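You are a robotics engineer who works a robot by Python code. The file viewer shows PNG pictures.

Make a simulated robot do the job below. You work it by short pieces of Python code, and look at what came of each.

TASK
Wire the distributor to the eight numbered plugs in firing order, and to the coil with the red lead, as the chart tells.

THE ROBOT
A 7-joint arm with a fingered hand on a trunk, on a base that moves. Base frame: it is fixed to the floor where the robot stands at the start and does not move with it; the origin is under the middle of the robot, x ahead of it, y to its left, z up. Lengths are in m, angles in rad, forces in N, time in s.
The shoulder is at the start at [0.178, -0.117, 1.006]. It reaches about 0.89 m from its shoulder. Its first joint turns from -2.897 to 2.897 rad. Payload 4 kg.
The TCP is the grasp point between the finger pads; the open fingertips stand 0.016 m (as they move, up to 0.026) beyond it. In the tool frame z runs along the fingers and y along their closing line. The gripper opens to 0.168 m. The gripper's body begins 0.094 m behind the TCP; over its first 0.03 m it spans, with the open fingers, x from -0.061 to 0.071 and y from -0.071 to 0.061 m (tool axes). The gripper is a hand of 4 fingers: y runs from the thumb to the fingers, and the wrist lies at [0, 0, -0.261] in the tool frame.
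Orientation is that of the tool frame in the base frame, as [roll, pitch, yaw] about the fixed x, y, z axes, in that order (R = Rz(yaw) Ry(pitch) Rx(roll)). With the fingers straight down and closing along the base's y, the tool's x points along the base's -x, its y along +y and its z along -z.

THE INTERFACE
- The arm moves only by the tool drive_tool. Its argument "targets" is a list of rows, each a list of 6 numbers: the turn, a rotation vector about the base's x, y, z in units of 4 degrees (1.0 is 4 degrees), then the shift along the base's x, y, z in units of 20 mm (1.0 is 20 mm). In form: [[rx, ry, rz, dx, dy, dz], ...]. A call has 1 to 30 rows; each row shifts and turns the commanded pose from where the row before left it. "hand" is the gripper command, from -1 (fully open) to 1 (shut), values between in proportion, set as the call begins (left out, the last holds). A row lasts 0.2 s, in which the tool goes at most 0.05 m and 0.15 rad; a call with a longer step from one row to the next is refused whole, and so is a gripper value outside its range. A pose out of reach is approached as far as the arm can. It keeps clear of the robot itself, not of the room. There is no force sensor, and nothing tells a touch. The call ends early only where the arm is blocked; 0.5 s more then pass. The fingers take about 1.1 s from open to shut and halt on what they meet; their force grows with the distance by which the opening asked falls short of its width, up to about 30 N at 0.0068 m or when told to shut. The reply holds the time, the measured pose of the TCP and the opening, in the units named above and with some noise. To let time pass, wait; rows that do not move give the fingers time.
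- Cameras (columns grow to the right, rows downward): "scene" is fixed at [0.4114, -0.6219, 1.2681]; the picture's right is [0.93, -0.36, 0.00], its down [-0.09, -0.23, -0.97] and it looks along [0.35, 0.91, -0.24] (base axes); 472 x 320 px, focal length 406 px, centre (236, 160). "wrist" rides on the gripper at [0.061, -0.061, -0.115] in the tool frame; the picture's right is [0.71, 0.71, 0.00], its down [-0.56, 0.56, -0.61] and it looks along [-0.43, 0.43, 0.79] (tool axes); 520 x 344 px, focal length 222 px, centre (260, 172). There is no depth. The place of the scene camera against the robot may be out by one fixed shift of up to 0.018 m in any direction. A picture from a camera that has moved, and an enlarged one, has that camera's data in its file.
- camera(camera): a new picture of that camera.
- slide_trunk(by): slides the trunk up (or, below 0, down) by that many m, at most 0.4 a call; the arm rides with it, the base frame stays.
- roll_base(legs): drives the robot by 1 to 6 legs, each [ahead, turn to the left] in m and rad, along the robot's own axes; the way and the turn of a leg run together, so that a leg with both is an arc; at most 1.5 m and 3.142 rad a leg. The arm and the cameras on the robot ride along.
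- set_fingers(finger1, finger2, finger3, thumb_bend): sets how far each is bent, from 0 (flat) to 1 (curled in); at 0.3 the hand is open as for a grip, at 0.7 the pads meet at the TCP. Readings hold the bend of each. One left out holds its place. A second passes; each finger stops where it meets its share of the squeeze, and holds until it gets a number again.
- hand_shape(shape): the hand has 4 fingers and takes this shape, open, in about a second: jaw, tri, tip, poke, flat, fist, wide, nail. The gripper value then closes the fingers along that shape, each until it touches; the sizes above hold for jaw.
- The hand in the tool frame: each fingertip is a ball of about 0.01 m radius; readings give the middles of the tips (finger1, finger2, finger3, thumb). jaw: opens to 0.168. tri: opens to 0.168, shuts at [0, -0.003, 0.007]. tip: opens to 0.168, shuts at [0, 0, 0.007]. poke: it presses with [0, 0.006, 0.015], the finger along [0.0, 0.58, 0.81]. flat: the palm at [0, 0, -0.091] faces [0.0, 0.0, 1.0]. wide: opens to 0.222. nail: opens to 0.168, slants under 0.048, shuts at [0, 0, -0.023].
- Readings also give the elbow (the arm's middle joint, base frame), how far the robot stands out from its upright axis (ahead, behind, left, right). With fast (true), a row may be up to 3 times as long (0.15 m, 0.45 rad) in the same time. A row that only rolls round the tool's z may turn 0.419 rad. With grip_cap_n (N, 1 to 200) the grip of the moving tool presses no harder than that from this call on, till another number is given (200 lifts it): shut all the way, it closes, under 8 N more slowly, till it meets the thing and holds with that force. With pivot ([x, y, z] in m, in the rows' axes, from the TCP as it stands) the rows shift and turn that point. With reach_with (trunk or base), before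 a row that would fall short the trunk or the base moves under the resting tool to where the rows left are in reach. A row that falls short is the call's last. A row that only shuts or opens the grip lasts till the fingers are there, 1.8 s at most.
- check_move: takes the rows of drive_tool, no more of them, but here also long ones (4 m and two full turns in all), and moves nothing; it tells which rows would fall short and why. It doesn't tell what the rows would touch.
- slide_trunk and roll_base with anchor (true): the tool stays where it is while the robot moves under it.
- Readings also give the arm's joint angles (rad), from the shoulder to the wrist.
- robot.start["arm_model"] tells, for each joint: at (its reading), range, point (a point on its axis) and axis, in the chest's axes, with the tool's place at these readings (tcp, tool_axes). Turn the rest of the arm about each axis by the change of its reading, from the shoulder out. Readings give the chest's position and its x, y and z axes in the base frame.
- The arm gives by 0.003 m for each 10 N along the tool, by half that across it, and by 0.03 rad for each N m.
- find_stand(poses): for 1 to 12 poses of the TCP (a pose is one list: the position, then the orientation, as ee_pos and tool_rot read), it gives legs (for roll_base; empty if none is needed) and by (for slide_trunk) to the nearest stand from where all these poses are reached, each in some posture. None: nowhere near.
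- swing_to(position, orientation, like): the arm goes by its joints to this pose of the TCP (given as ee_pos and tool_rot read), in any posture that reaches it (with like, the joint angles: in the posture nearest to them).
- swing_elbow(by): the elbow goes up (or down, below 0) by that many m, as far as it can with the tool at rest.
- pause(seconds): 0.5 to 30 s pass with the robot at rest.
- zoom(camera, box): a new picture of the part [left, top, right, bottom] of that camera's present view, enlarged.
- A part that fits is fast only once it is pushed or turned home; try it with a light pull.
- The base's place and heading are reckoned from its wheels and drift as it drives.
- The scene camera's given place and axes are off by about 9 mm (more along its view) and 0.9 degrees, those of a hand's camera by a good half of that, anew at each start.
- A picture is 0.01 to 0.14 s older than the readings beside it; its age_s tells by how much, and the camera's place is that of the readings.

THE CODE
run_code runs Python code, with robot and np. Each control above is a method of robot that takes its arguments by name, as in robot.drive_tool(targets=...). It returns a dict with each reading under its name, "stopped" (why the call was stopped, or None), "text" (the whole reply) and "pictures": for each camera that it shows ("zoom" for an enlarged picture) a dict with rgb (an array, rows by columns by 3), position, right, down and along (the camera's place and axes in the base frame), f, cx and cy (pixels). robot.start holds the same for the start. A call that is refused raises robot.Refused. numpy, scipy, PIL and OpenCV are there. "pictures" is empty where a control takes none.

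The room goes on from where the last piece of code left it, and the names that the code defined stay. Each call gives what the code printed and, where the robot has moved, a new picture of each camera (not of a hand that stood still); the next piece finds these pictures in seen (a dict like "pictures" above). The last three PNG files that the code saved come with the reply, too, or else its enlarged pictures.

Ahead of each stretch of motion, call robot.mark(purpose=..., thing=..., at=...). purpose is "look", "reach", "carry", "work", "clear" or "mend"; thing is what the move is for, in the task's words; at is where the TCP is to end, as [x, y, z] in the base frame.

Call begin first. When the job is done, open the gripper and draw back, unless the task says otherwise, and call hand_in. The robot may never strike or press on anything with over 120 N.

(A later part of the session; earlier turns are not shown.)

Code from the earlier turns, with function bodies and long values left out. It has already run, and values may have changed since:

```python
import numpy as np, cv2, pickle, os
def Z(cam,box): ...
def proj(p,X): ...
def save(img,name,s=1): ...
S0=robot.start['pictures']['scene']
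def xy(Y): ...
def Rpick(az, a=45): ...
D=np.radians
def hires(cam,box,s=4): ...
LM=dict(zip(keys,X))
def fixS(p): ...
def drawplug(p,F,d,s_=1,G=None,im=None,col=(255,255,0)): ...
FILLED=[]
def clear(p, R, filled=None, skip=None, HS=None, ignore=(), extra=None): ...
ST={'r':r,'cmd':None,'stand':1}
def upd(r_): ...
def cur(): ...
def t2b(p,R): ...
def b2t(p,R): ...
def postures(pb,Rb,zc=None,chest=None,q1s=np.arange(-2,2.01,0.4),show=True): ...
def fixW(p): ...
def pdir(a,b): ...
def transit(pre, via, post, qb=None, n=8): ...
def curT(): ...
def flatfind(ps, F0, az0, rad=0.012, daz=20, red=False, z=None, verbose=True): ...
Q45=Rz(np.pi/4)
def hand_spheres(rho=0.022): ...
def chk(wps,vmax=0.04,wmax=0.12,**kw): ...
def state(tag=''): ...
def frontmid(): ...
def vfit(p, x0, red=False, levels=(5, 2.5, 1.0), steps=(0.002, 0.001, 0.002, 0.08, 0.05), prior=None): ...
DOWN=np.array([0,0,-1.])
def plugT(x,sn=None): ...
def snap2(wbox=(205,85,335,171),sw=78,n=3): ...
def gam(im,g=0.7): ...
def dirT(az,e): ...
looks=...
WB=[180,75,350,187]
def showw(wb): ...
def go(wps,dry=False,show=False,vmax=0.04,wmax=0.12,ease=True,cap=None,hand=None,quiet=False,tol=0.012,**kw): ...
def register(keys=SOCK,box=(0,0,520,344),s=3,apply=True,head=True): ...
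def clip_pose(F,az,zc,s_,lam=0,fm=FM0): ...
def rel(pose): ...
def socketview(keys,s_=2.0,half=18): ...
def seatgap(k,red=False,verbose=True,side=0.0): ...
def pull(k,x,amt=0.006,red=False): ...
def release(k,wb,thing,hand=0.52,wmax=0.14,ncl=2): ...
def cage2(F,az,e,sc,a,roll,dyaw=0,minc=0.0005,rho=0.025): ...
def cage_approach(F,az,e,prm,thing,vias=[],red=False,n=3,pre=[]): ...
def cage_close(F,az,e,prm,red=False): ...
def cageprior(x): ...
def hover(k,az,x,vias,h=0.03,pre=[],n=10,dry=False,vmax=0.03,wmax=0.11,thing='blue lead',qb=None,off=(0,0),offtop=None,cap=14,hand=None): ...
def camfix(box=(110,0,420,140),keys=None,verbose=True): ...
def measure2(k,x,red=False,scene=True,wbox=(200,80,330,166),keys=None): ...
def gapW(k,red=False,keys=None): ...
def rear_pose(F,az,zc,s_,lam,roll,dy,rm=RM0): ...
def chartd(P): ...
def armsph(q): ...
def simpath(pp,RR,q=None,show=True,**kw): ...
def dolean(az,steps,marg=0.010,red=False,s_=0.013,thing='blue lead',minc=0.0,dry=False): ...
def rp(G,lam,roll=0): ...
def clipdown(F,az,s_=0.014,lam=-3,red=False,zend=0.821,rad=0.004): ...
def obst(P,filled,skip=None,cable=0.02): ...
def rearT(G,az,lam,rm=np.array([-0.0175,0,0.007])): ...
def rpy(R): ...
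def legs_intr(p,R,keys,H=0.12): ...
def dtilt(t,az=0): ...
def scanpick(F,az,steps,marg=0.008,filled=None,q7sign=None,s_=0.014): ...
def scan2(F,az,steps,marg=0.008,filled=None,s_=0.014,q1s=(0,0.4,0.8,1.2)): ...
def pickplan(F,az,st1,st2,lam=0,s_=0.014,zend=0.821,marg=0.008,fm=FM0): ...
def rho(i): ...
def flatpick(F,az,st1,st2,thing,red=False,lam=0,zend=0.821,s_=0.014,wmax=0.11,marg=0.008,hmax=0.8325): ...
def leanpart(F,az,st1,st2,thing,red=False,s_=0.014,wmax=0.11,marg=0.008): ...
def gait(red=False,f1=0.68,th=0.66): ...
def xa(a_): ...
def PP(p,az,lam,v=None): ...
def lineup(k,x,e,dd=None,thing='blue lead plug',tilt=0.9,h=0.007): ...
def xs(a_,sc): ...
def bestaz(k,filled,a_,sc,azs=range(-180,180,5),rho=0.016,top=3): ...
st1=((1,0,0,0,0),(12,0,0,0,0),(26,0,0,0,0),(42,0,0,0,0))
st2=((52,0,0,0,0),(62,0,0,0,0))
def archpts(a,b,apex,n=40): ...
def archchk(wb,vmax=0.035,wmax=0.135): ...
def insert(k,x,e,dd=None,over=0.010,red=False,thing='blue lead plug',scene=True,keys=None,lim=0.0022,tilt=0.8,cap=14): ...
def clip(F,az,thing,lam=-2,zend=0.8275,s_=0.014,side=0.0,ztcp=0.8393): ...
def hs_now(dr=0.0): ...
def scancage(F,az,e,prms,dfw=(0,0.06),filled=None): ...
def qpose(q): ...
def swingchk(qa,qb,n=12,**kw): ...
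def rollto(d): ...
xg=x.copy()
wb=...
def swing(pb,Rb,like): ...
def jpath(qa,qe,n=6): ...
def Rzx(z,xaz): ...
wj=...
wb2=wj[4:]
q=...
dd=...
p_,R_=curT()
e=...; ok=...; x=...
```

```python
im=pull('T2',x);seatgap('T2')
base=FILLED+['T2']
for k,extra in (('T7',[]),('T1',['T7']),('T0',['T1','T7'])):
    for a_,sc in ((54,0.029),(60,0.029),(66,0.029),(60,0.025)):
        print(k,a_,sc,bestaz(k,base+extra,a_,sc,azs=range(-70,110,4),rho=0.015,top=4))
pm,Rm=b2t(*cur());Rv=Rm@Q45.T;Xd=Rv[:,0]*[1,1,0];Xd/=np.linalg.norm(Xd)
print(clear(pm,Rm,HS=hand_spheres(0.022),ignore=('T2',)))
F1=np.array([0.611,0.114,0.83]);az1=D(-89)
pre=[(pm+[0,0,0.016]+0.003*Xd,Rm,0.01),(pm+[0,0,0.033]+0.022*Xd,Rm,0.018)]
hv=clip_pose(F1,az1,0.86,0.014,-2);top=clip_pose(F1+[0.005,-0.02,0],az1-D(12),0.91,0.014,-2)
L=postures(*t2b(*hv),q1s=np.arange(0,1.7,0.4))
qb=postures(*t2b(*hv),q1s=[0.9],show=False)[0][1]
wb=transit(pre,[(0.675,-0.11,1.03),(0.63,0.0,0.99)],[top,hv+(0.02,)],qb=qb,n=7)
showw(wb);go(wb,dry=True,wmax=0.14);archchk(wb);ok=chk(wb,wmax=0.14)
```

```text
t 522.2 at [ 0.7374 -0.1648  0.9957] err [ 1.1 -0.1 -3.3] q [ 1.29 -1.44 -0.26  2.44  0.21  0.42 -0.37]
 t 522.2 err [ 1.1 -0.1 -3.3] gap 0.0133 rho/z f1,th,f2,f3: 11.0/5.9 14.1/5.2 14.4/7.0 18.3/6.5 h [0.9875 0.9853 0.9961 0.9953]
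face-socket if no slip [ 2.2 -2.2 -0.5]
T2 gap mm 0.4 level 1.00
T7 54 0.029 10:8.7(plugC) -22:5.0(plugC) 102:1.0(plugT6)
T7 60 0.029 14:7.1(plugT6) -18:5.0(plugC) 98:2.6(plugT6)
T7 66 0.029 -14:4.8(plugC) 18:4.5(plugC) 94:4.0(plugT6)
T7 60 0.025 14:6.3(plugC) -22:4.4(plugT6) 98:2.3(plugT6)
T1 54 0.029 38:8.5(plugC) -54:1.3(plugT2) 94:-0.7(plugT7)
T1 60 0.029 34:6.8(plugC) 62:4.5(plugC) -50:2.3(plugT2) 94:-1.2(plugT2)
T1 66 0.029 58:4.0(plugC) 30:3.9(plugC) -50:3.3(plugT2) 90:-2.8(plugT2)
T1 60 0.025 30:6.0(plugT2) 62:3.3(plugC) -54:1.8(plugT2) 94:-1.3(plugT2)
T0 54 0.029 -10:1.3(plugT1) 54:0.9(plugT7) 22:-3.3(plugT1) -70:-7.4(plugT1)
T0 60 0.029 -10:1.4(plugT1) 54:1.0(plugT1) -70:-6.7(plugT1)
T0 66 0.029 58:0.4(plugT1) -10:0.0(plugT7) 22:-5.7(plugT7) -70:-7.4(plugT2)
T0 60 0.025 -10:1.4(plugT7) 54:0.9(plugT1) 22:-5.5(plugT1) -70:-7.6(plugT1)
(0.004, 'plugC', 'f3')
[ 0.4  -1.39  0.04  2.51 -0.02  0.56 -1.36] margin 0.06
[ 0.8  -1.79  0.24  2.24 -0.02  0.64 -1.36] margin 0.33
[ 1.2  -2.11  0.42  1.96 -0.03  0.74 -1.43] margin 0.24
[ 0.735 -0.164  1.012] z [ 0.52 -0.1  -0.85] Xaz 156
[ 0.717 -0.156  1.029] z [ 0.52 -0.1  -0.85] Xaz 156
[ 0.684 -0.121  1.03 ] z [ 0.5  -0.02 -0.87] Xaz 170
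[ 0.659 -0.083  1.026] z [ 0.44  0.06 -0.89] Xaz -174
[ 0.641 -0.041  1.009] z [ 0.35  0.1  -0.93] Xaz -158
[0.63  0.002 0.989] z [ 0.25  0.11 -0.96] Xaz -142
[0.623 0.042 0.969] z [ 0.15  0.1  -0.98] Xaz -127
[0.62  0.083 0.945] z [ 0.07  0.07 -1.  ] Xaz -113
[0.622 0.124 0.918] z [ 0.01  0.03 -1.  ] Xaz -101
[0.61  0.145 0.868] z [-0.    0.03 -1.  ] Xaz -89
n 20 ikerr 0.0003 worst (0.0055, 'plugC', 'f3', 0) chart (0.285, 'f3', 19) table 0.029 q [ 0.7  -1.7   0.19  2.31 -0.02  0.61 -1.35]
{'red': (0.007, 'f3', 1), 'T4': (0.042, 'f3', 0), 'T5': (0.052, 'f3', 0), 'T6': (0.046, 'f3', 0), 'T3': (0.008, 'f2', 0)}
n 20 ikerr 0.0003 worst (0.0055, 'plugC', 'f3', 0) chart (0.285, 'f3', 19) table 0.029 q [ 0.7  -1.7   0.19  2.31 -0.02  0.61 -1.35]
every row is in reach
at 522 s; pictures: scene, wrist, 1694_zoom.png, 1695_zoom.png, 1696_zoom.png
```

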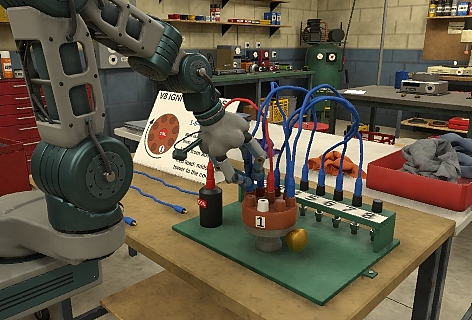

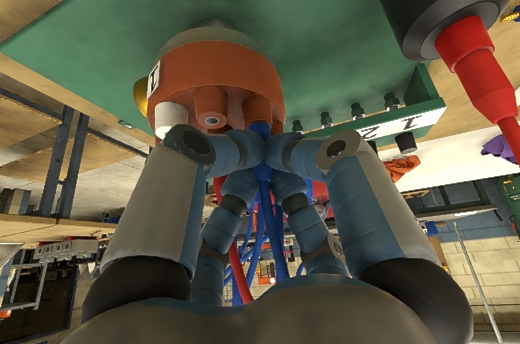

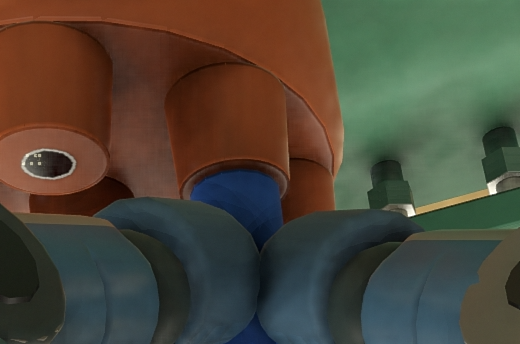

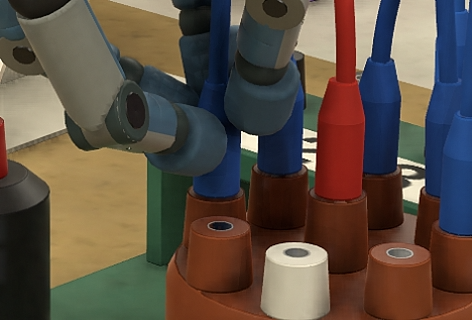

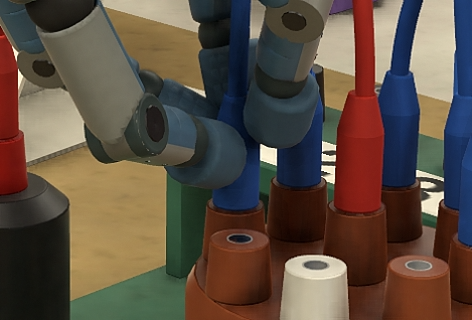

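```python
robot.mark(purpose='clear',thing='plug seated in tower 2',at=[float(v) for v in wb[1][0]])
upd(robot.drive_tool(targets=[[0,0,0,0,0,0]],hand=0.695));FILLED.append('T2');state()
go(wb[:2],wmax=0.14)
robot.mark(purpose='reach',thing='blue lead for tower 7',at=[float(v) for v in wb[-1][0]])
go(wb[2:],wmax=0.14,cap=14);state()
pw,ps=looks(F1-0.012*dirT(az1,0),wz=160);F1,az1,im,sc_=flatfind([pw],F1,az1,rad=0.01,daz=12);save(im,'a.png',1.5)
save(hires('scene',(190,60,380,230),4)['rgb'],'c.png',1.3)
for k in ('T2','T3','T4','T6','P4','P5','P6','P7'): seatgap(k)
```

```text
t 523.3 err [1.4 0.3 0.7] gap 0.0263 rho/z f1,th,f2,f3: 22.0/6.6 22.4/5.1 22.9/7.2 23.5/6.1 h [0.9879 0.9852 1.0039 1.0018]
t 524.5 at [ 0.7178 -0.1538  1.0293] err [0.5 2.  0.6] q [ 1.29 -1.52 -0.4   2.42  0.26  0.58 -0.36]
t 528.4 at [0.6106 0.1444 0.868 ] err [ 0.2 -0.3  0.4] q [ 0.81 -1.79  0.24  2.23 -0.03  0.64 -1.37]
 t 528.4 err [ 0.2 -0.3  0.4] gap 0.026 rho/z f1,th,f2,f3: 22.0/6.6 22.4/5.1 22.9/7.2 23.5/6.1 h [0.8609 0.8622 0.8615 0.8624]
plug at 0.6146 0.1133 az -89.0 score 0.47
T2 gap mm 1.4 level 1.00
T3 gap mm 0.4 level 1.00
T4 gap mm 0.4 level 0.84
T6 gap mm -0.1 level 1.00
P4 gap mm -0.2 level 1.00
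P5 gap mm -0.1 level 1.00
P6 gap mm -0.2 level 1.00
P7 gap mm 0.3 level 1.00
at 528 s; pictures: scene, wrist, a.png, c.png
```

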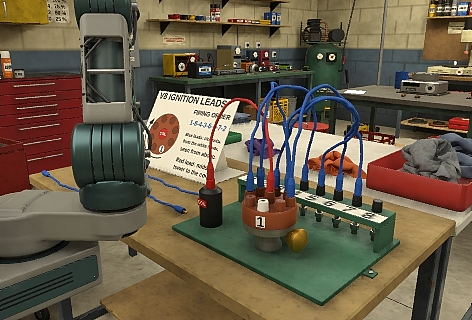

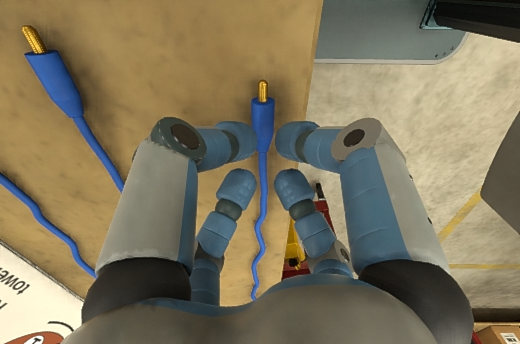

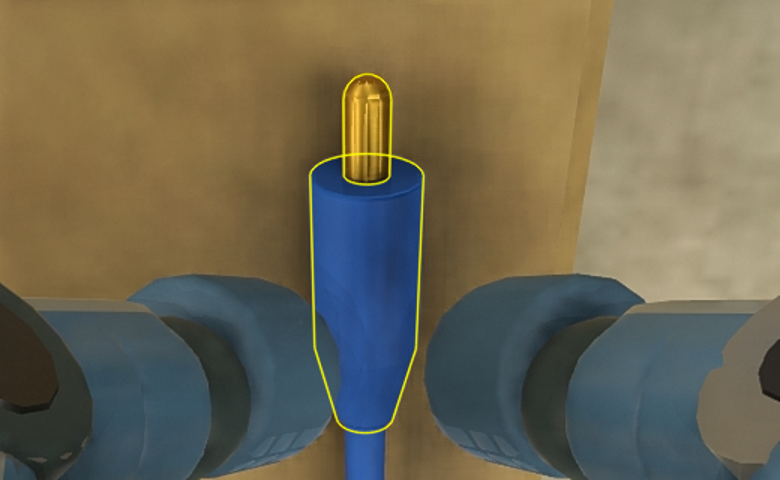

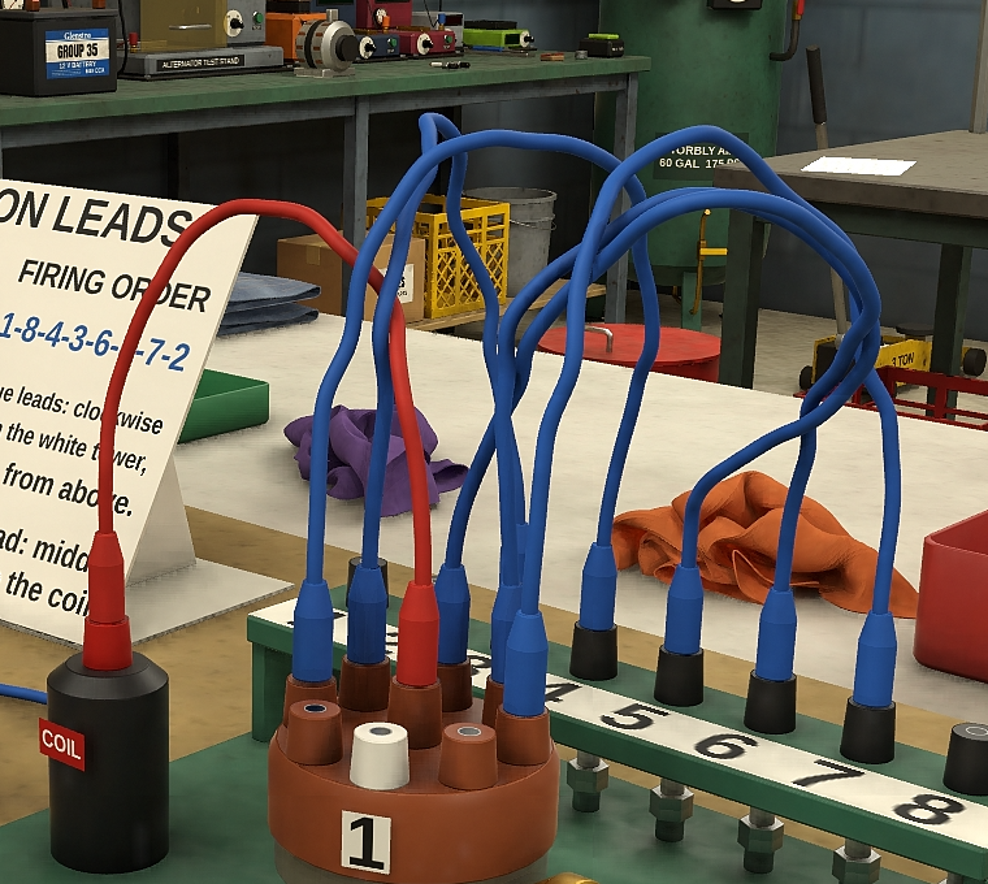

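```python
ims=[]
for k in ('T2','T3','C','T6'):
    u,v=proj(fixS(S0),LM[k]+[0,0,0.006]);acc=[fixS(Z('scene',[u-20,v-13.5,u+20,v+13.5])) for i in range(3)];p=dict(acc[0]);p['rgb']=np.mean([a_['rgb'] for a_ in acc],0).astype(np.uint8)
    im=gam(cv2.resize(p['rgb'],None,fx=2,fy=2,interpolation=cv2.INTER_CUBIC));im2=drawplug(p,LM[k],DOWN,2,im=im.copy(),col=(0,255,0));h_,w_=im.shape[:2]
    ims.append(np.vstack([im[100:460,w_//2-160:w_//2+160],im2[100:460,w_//2-160:w_//2+160]]))
save(np.hstack(ims),'a.png',1)
for sd in (-0.4,0,0.4): seatgap('T2',side=sd)
```

```text
T2 gap mm 1.4 level 1.00
T2 gap mm 1.4 level 1.00
T2 gap mm 1.3 level 1.00
at 528 s; pictures: a.png
```

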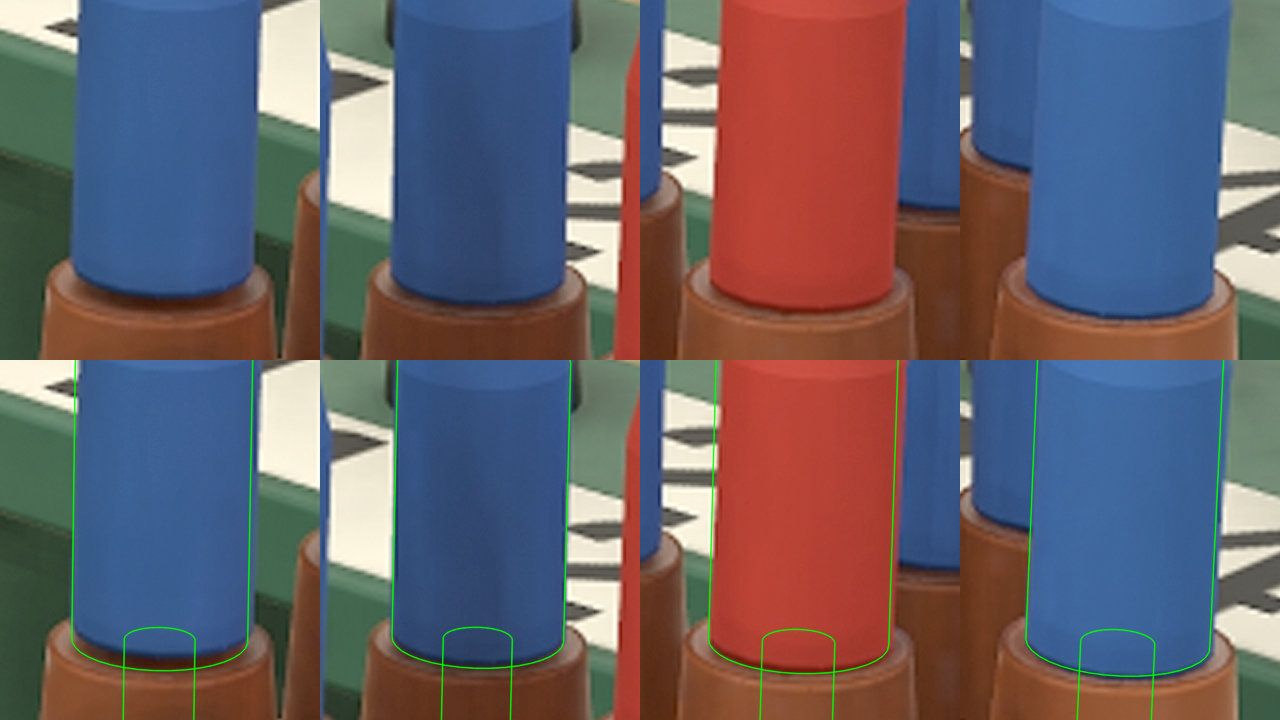

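```python
A,B,C_=pickplan(F1,az1,st1,st2,lam=-2,zend=0.8275,fm=frontmid())
go(A+B+C_,dry=True,wmax=0.11);ok=chk(A+B+C_,wmax=0.11)
x=None
if ok and clip(F1,az1,'blue lead for tower 7'):
    w=fixW(Z('wrist',WB));save(w['rgb'],'b.png',1.5)
    if min(rho(1),rho(2))>20: x=leanpart(F1,az1,st1,st2,'blue lead for tower 7')
```

```text
n 16 ikerr 0.0002 worst (0.0701, 'board', 'th', 4) chart (0.268, 'f3', 16) table -0.004 q [-0.13 -1.27  0.95  1.82  0.9   1.37 -1.76]
n 16 ikerr 0.0002 worst (0.0701, 'board', 'th', 4) chart (0.268, 'f3', 16) table -0.004 q [-0.13 -1.27  0.95  1.82  0.9   1.37 -1.76]
every row is in reach
t 530.1 at [0.6089 0.1433 0.8381] err [-5.2  0.4  4.6] q [ 0.87 -1.84  0.38  2.2  -0.03  0.55 -1.38]
down t 530.1 err [-5.2  0.4  4.6] gap 0.0276 rho/z f1,th,f2,f3: 22.2/5.9 22.4/5.1 22.9/7.2 23.5/6.1 h [0.8319 0.8323 0.8316 0.8324]
t 532.5 at [0.6159 0.1424 0.8567] err [ 1.7 -0.3  0.4] q [ 0.26 -1.6   0.71  1.87  0.51  1.24 -1.46]
lean t 532.5 err [ 1.7 -0.3  0.4] gap 0.0244 rho/z f1,th,f2,f3: 22.2/7.0 21.8/6.4 21.9/7.0 21.8/6.6 h [0.8618 0.8622 0.8413 0.8419]
plug colour between the tips 1.00
catch t 533.4 err [ 1.6 -0.3  0.3] gap 0.0167 rho/z f1,th,f2,f3: 22.2/7.0 21.8/6.4 16.1/6.4 16.2/6.9 h [0.8616 0.8621 0.8439 0.8437]
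t 534.9 at [0.6145 0.1414 0.8625] err [0.3 1.9 1.6] q [-0.13 -1.28  0.94  1.82  0.89  1.37 -1.75]
lean2 t 534.9 err [0.3 1.9 1.6] gap 0.0167 rho/z f1,th,f2,f3: 22.2/7.0 21.8/6.4 16.1/6.4 16.2/6.9 h [0.8727 0.8731 0.849  0.849 ]
F [ 0.0093 -0.0004  0.041 ] a 63.7 b -5.2 | s29 up20.4 r24.7 | s27 up20.8 r27.2 | s41 up-3.6 r8.4 | s39 up-3.6 r14.9 score 0.05
at 535 s; pictures: scene, wrist, b.png, a.png
```

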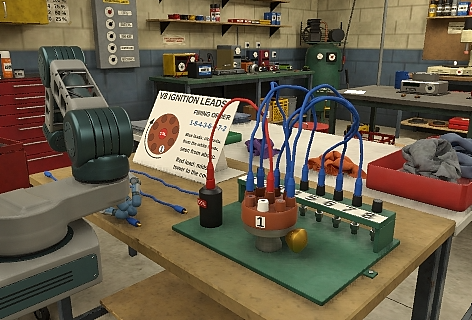

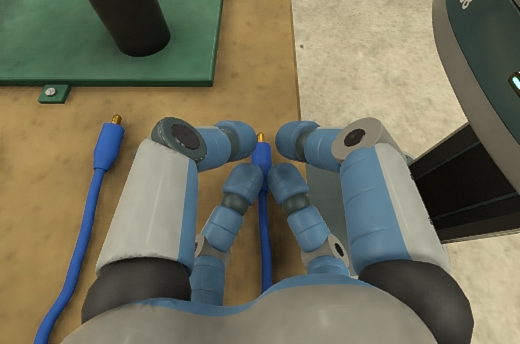

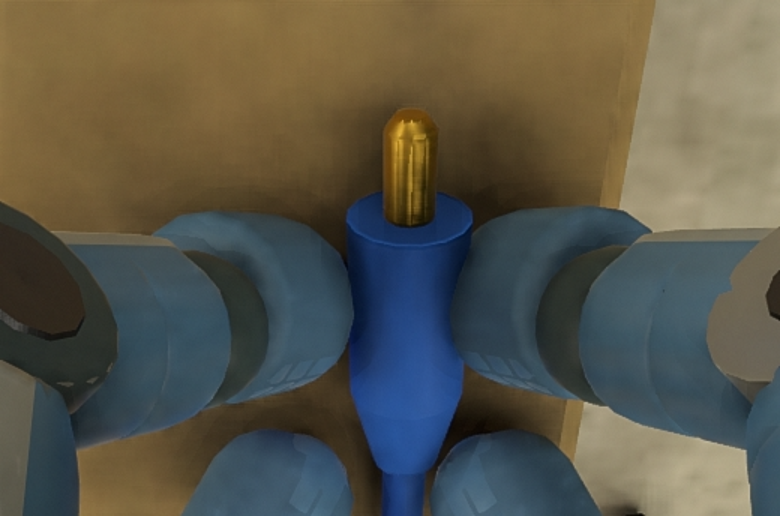

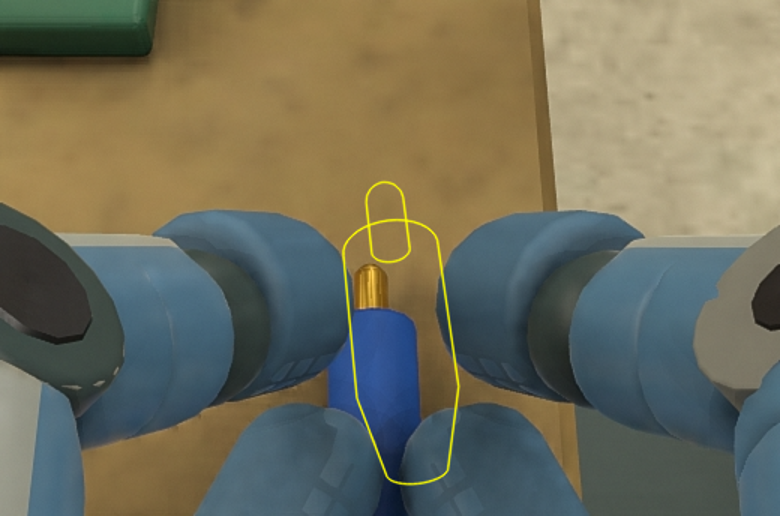

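```python
pw,ps=looks(F1-0.012*dirT(az1,0),wz=130);F1,az1,im,sc_=flatfind([pw],F1,az1,rad=0.016,daz=12);save(im,'b.png',1.2)
p_,R_=curT()
hv=clip_pose(F1,az1,0.858,0.014,-3)
wb=[t2b(p_+[0,0,0.004],Rpick(az1,45)@Q45),t2b(hv[0]+[0,0,0.002],Rpick(az1,20)@Q45),t2b(*hv)]
go(wb,dry=True,wmax=0.14)
if chk(wb,wmax=0.14):
    robot.mark(purpose='mend',thing='blue lead for tower 7 (slipped, pick it again)',at=[float(v) for v in wb[-1][0]])
    go(wb,wmax=0.14,hand=0.70,cap=14);state()
    pw,ps=looks(F1-0.012*dirT(az1,0),wz=160);F1,az1,im,sc_=flatfind([pw],F1,az1,rad=0.008,daz=12);save(im,'a.png',1.5)
```

```text
plug at 0.6192 0.1007 az -87.8 score 0.25
n 10 ikerr 0.0 worst (0.0758, 'board', 'th', 10) chart (0.268, 'f3', 0) table 0.009 q [ 0.88 -1.8   0.26  2.23 -0.04  0.61 -1.44]
n 10 ikerr 0.0 worst (0.0758, 'board', 'th', 10) chart (0.268, 'f3', 0) table 0.009 q [ 0.88 -1.8   0.26  2.23 -0.04  0.61 -1.44]
every row is in reach
t 537.3 at [0.6181 0.1321 0.8679] err [0.1 0.8 2. ] q [ 0.85 -1.77  0.24  2.24 -0.04  0.62 -1.44]
 t 537.3 err [0.1 0.8 2. ] gap 0.0245 rho/z f1,th,f2,f3: 22.2/7.0 21.8/6.4 22.4/7.3 21.4/6.7 h [0.8602 0.8607 0.8614 0.8619]
plug at 0.6181 0.1017 az -87.5 score 0.50
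at 537 s; pictures: scene, wrist, b.png, a.png
```

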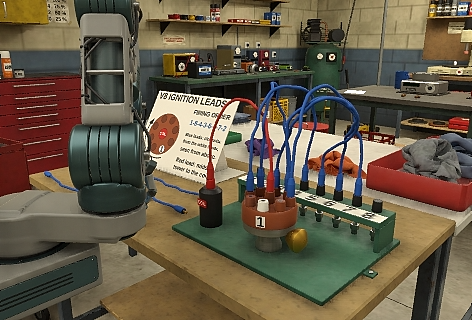

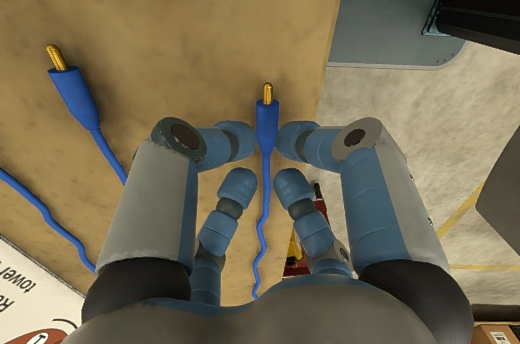

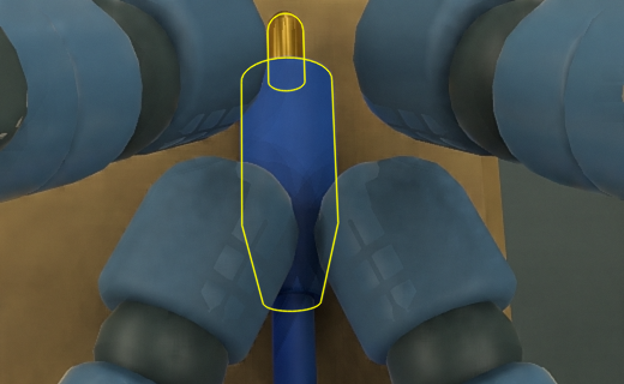

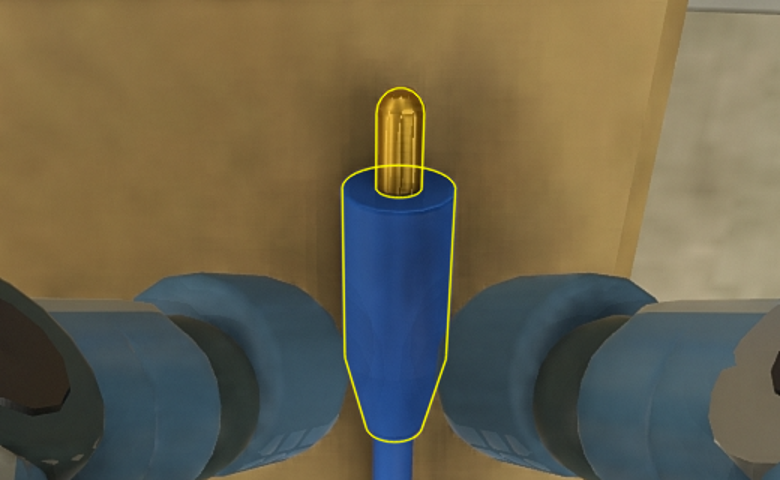

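```python
import inspect
print(F1,np.degrees(az1) if abs(az1)<7 else az1)
```

```text
[0.6181 0.1017 0.8297] -87.53663864435457
at 537 s; pictures: none, as the robot has not moved
```

```python
pw=robot.camera(camera='wrist')['pictures']['wrist'];ps=robot.camera(camera='scene')['pictures']['scene']
save(pw['rgb'],'a.png',2);save(ps['rgb'],'b.png',2)
state()
pw_,ps_=looks(F1);F1n,az1n,im,sc_=flatfind([pw_,ps_],F1,az1,rad=0.006,daz=12);save(im,'c.png',1.2)
for v in ['st1','st2']:
    print(v,globals().get(v))
```

```text
t 537.3 err [0.1 0.8 2. ] gap 0.0245 rho/z f1,th,f2,f3: 22.2/7.0 21.8/6.4 22.4/7.3 21.4/6.7 h [0.8602 0.8607 0.8614 0.8619]
plug at 0.6180 0.1017 az -87.5 score 0.23
st1 ((1, 0, 0, 0, 0), (12, 0, 0, 0, 0), (26, 0, 0, 0, 0), (42, 0, 0, 0, 0))
st2 ((52, 0, 0, 0, 0), (62, 0, 0, 0, 0))
at 537 s; pictures: a.png, b.png, c.png
```

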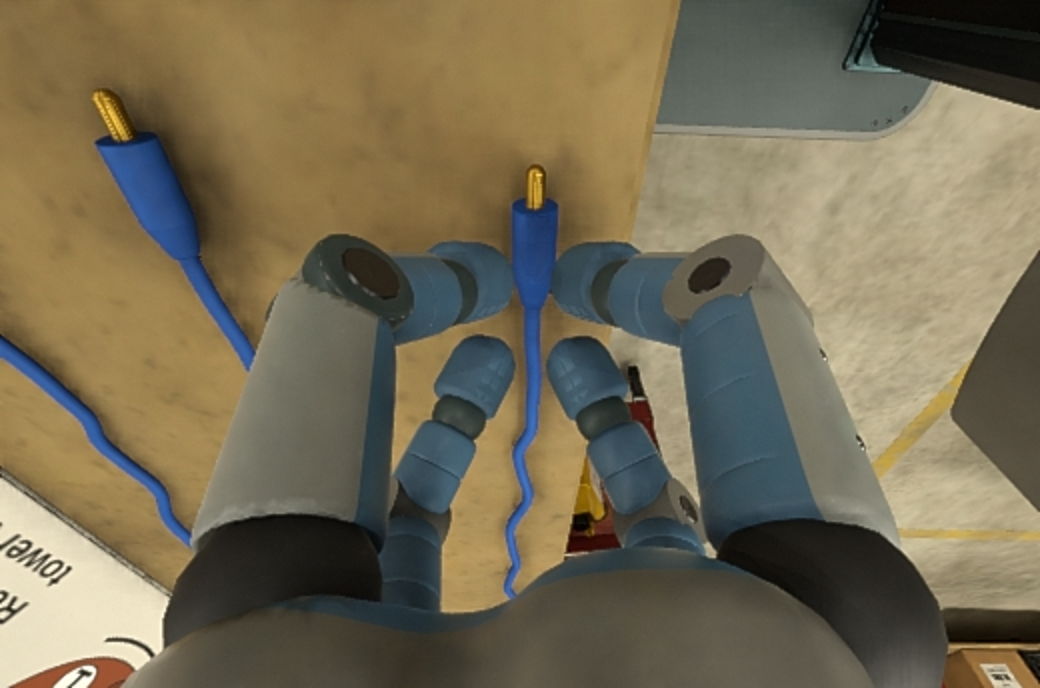

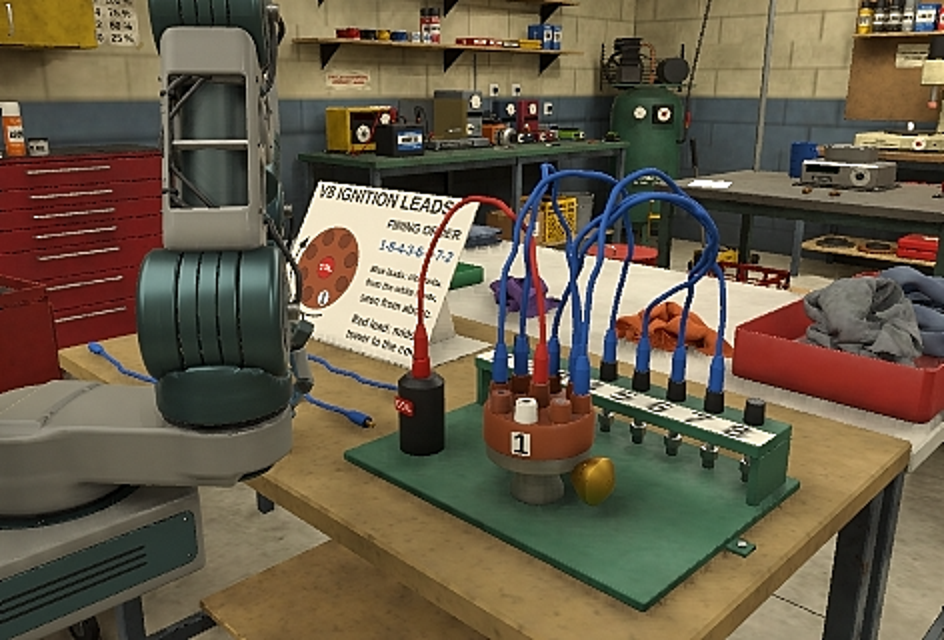

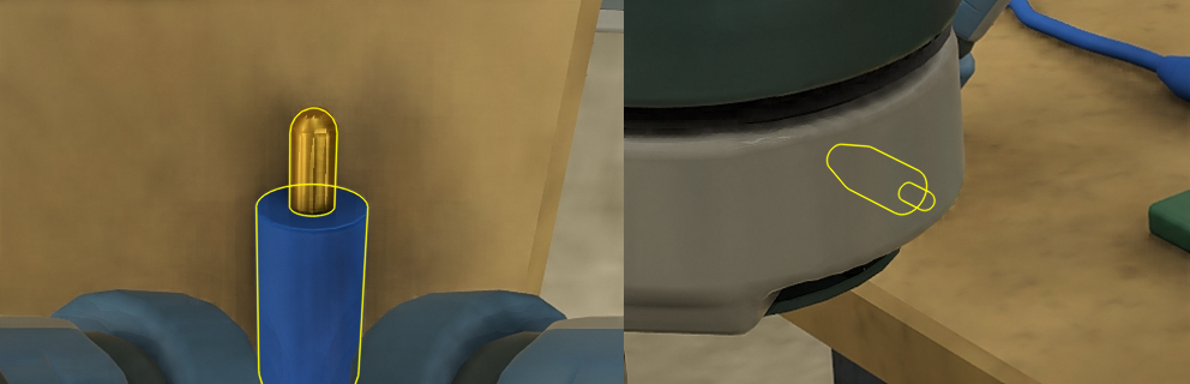

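```python
ok=clip(F1,az1,'blue lead for plug 2',lam=-3,zend=0.8275);print(ok)
w=fixW(Z('wrist',WB));save(w['rgb'],'a.png',1.5)
```

```text
t 538.8 at [0.6167 0.1314 0.8384] err [-0.4  1.6  4.4] q [ 0.84 -1.77  0.32  2.27 -0.04  0.52 -1.44]
down t 538.8 err [-0.4  1.6  4.4] gap 0.025 rho/z f1,th,f2,f3: 22.7/7.0 21.8/6.4 22.4/7.3 21.4/6.7 h [0.8306 0.8313 0.8319 0.8325]
True
at 539 s; pictures: scene, wrist, a.png
```

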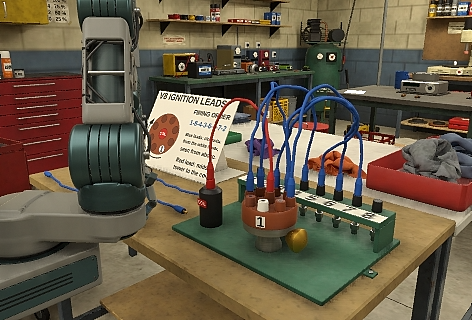

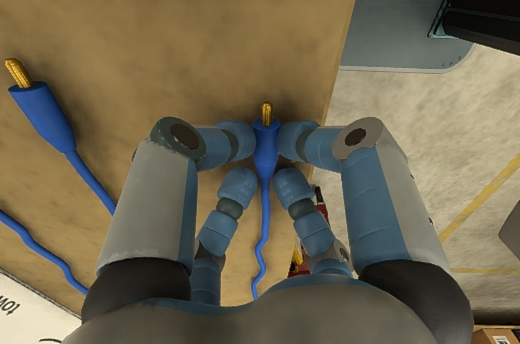

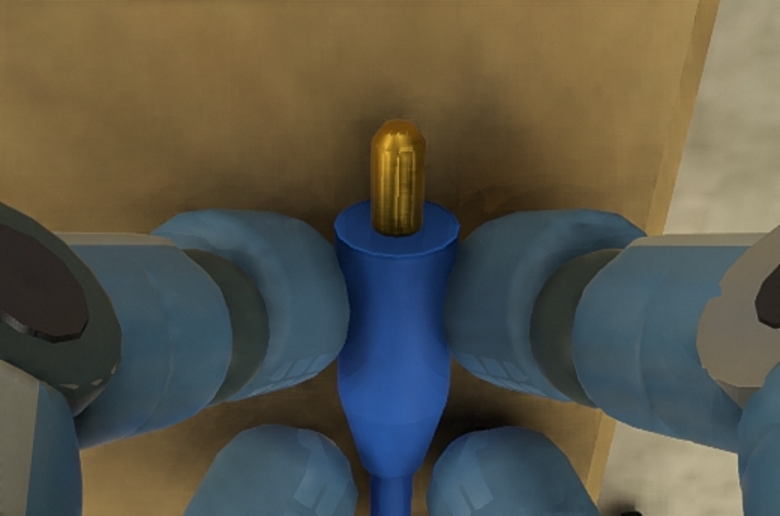

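```python
pc,Rc_=b2t(*ST['cmd'])
go([t2b(pc+[0,0,-0.0015],Rc_)+(0.006,)],tol=0.02);state('more')
w=fixW(Z('wrist',WB));x,im=vfit(w,np.r_[frontmid()+0.014*pdir(D(0),0),D(0),0],levels=(3,1.2));save(im,'a.png',1.5)
```

```text
t 539.4 at [0.6168 0.1314 0.8383] err [-0.3  1.5  5.8] q [ 0.84 -1.77  0.32  2.27 -0.03  0.52 -1.44]
more t 539.4 err [-0.3  1.5  5.8] gap 0.0249 rho/z f1,th,f2,f3: 22.7/7.0 21.8/6.4 22.4/7.3 21.4/6.7 h [0.8305 0.8312 0.8317 0.8324]
F [ 0.0294 -0.0002  0.0089] a -0.9 b -0.1 | s13 up2.1 r16.3 | s14 up2.7 r15.4 | s45 up2.3 r16.1 | s44 up2.9 r15.5 score 0.41
at 539 s; pictures: scene, wrist, a.png
```

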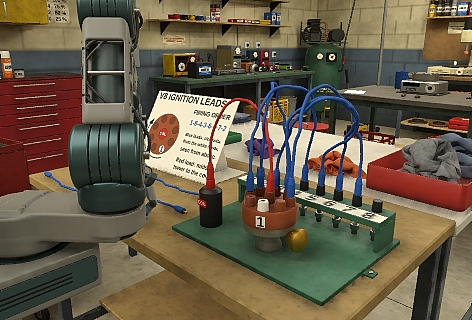

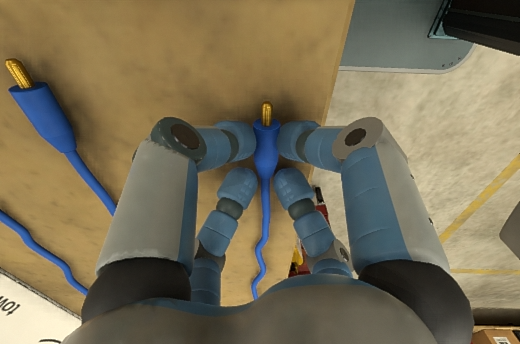

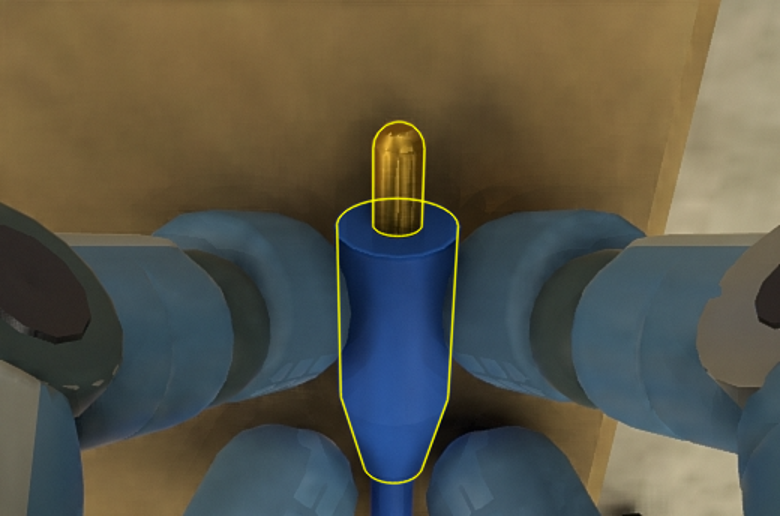

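```python
x=leanpart(F1,az1,st1,st2,'blue lead for plug 2');print(x)
```

```text
t 541.7 at [0.6184 0.1322 0.8584] err [1.4 1.5 2.1] q [ 0.28 -1.61  0.68  1.91  0.54  1.23 -1.5 ]
lean t 541.7 err [1.4 1.5 2.1] gap 0.0248 rho/z f1,th,f2,f3: 21.8/5.7 21.4/5.2 22.4/7.3 21.4/6.7 h [0.8647 0.865  0.8423 0.8434]
plug colour between the tips 1.00
catch t 542.7 err [1.3 1.4 2. ] gap 0.0153 rho/z f1,th,f2,f3: 21.8/5.7 22.4/7.0 16.7/6.8 17.1/7.0 h [0.8646 0.8638 0.8454 0.8449]
t 544.2 at [0.6166 0.1299 0.8622] err [-0.6  2.2  1.3] q [-0.09 -1.33  0.92  1.86  0.89  1.35 -1.75]
lean2 t 544.2 err [-0.6  2.2  1.3] gap 0.0144 rho/z f1,th,f2,f3: 19.9/6.0 20.0/5.1 16.7/7.1 16.5/7.0 h [0.8717 0.872  0.8484 0.8485]
F [ 0.0209 -0.0004  0.0186] a 47.8 b -0.0 | s14 up3.3 r14.9 | s15 up3.7 r14.6 | s30 up-16.6 r20.5 | s31 up-16.5 r19.9 score 0.31
[ 0.0209 -0.0004  0.0186  0.8341 -0.0004]
at 544 s; pictures: scene, wrist, a.png
```

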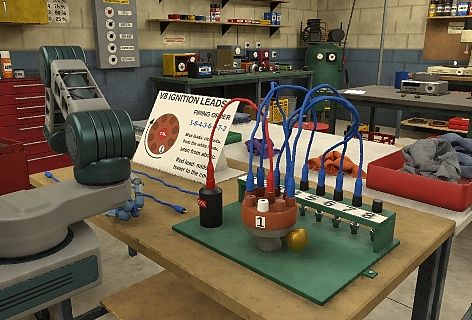

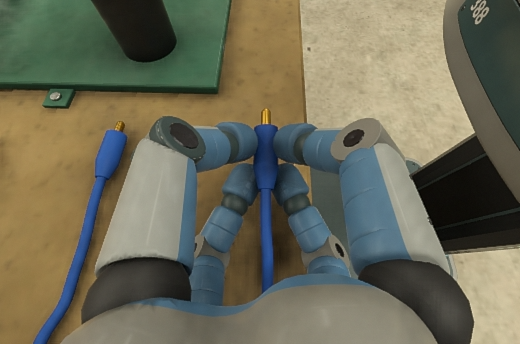

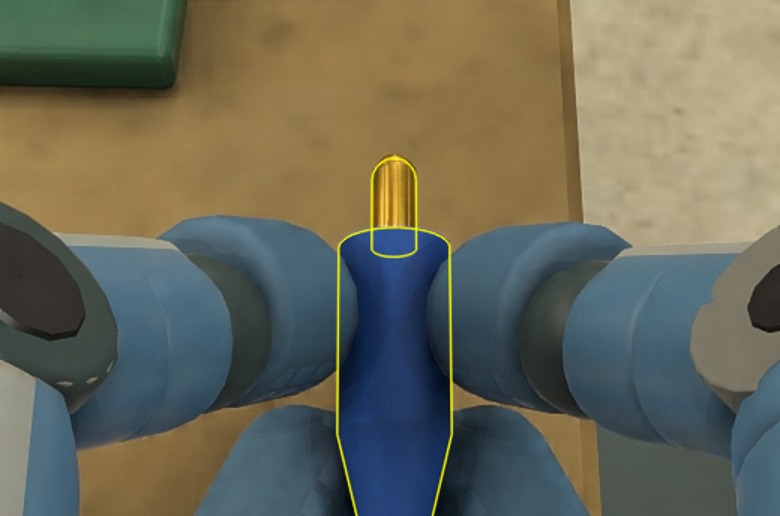

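```python
sn=snap2(wbox=WB,n=1,sw=60)
F_,d_=plugT(x,sn)
im=drawplug(sn['s'],xy(F_),xy(d_),2,im=gam(cv2.resize(sn['s']['rgb'],None,fx=2,fy=2,interpolation=cv2.INTER_CUBIC)))
save(np.vstack([gam(cv2.resize(sn['s']['rgb'],None,fx=2,fy=2,interpolation=cv2.INTER_CUBIC)),im]),'a.png',1)
print(F_,d_)
```

```text
[0.6185 0.1022 0.8703] [ 0.041  -0.9694  0.242 ]
at 544 s; pictures: a.png
```

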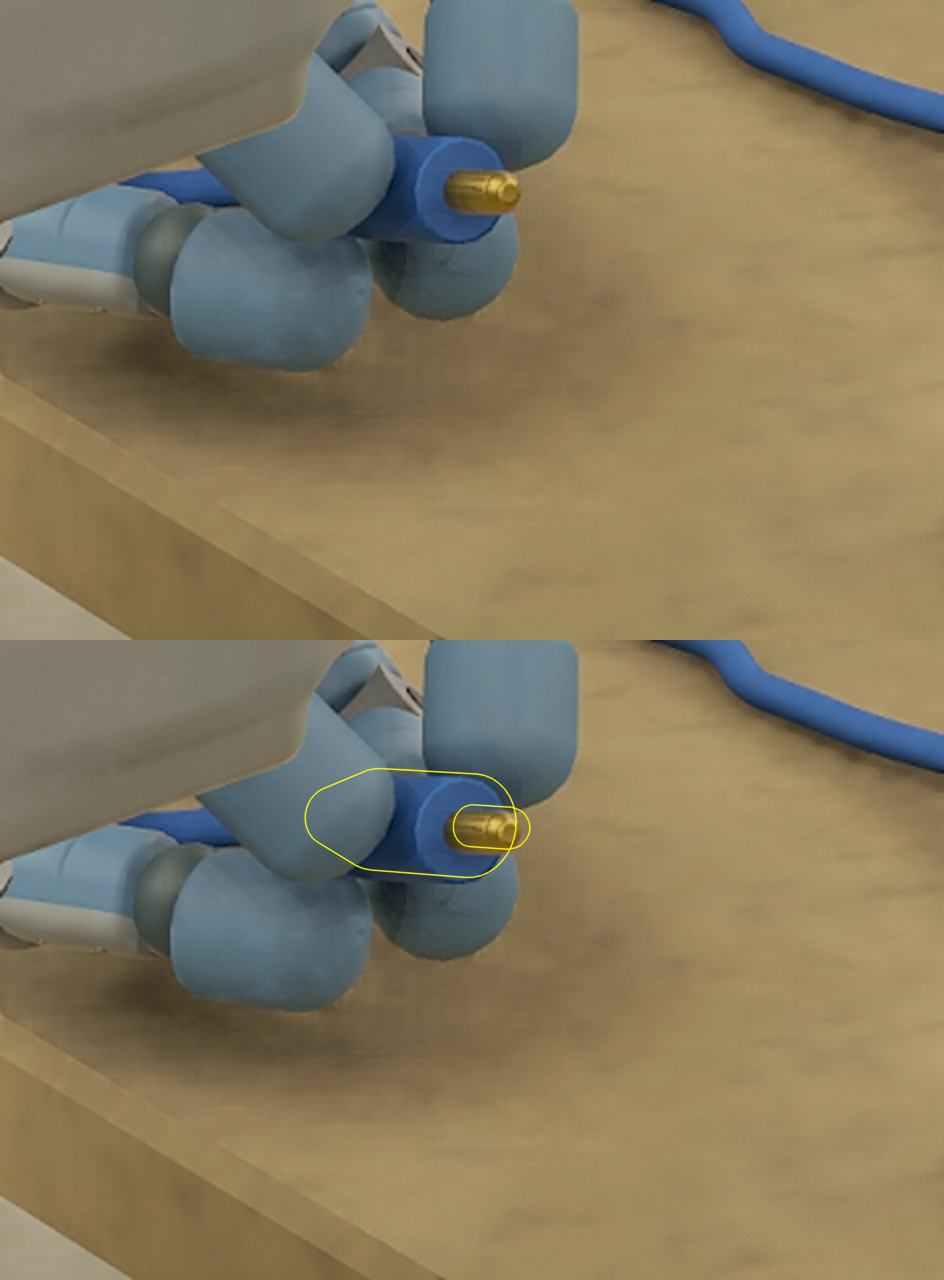

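```python
x=gait(th=0.648);print(x)
```

```text
t 545.2 err [-0.7  1.8  1.3] gap 0.0251 rho/z f1,th,f2,f3: 27.4/6.8 27.1/7.0 16.7/7.1 16.5/7.0 h [0.8757 0.8755 0.8484 0.8485]
 t 546.5 err [-0.7  1.7  1.3] gap 0.0155 rho/z f1,th,f2,f3: 20.4/9.2 21.7/7.3 16.7/7.1 16.9/6.9 h [0.8706 0.8723 0.8484 0.8478]
F [ 0.0192 -0.0023  0.0199] a 50.9 b -2.1 | s12 up3.1 r16.5 | s12 up4.8 r14.4 | s30 up-16.1 r20.7 | s30 up-16.6 r19.4 score 0.29
[ 0.0192 -0.0023  0.0199  0.889  -0.0373]
at 547 s; pictures: scene, wrist, a.png
```

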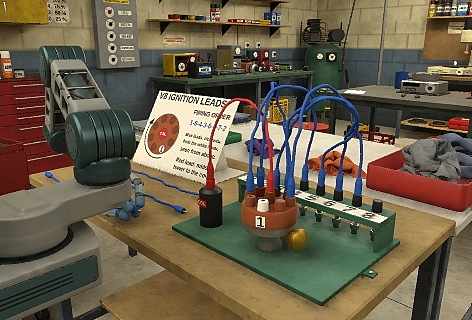

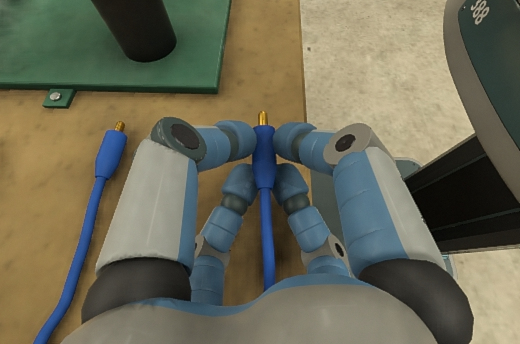

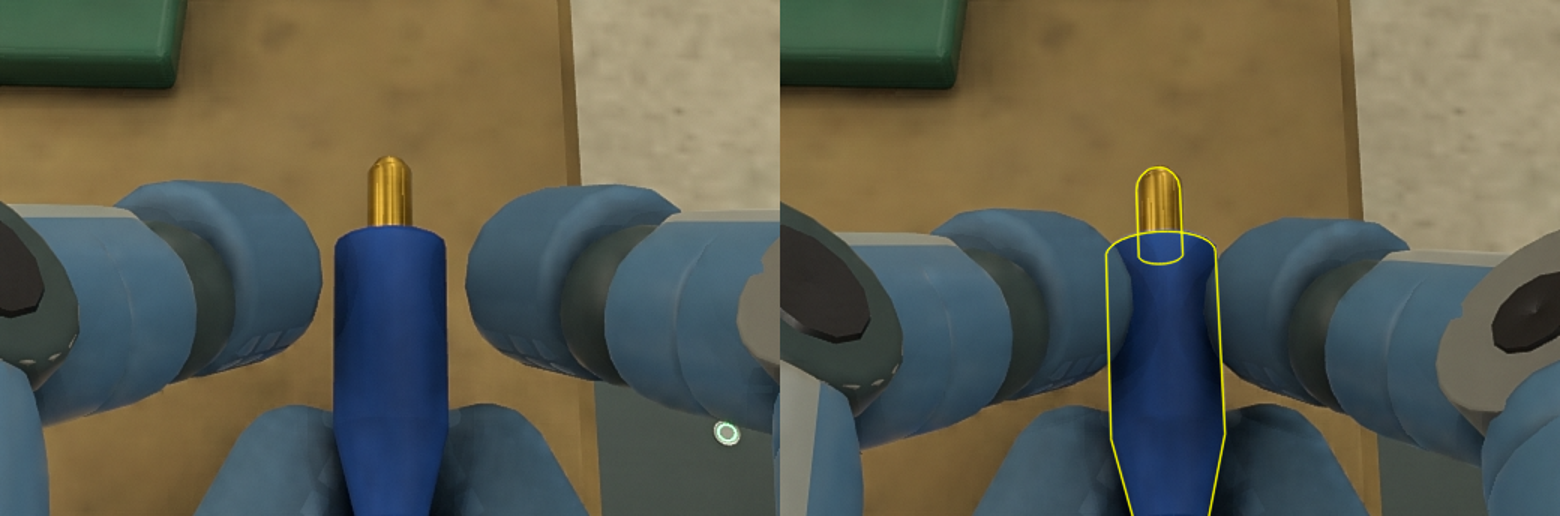

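```python
upd(robot.drive_tool(targets=[[0,0,0,0,0,0]],hand=1,grip_cap_n=8));state()
w=fixW(Z('wrist',WB));x,im=vfit(w,np.array([0.016,0,0.024,D(56),0]),prior=cageprior);save(im,'a.png',1.5)
sn=snap2(wbox=WB,n=1,sw=60);F_,d_=plugT(x,sn)
im=drawplug(sn['s'],xy(F_),xy(d_),2,im=gam(cv2.resize(sn['s']['rgb'],None,fx=2,fy=2,interpolation=cv2.INTER_CUBIC)));save(im,'b.png',1)
```

```text
t 547.5 err [-1.3  0.7  0.7] gap 0.0167 rho/z f1,th,f2,f3: 16.8/8.9 19.8/6.0 14.1/5.7 15.0/7.8 h [0.8675 0.8717 0.8498 0.8483]
F [ 0.0162 -0.0034  0.0225] a 55.7 b -4.0 | s15 up3.8 r15.1 | s14 up7.9 r13.6 | s30 up-12.4 r16.6 | s27 up-14.1 r16.7 score 0.24
at 548 s; pictures: scene, wrist, a.png, b.png
```

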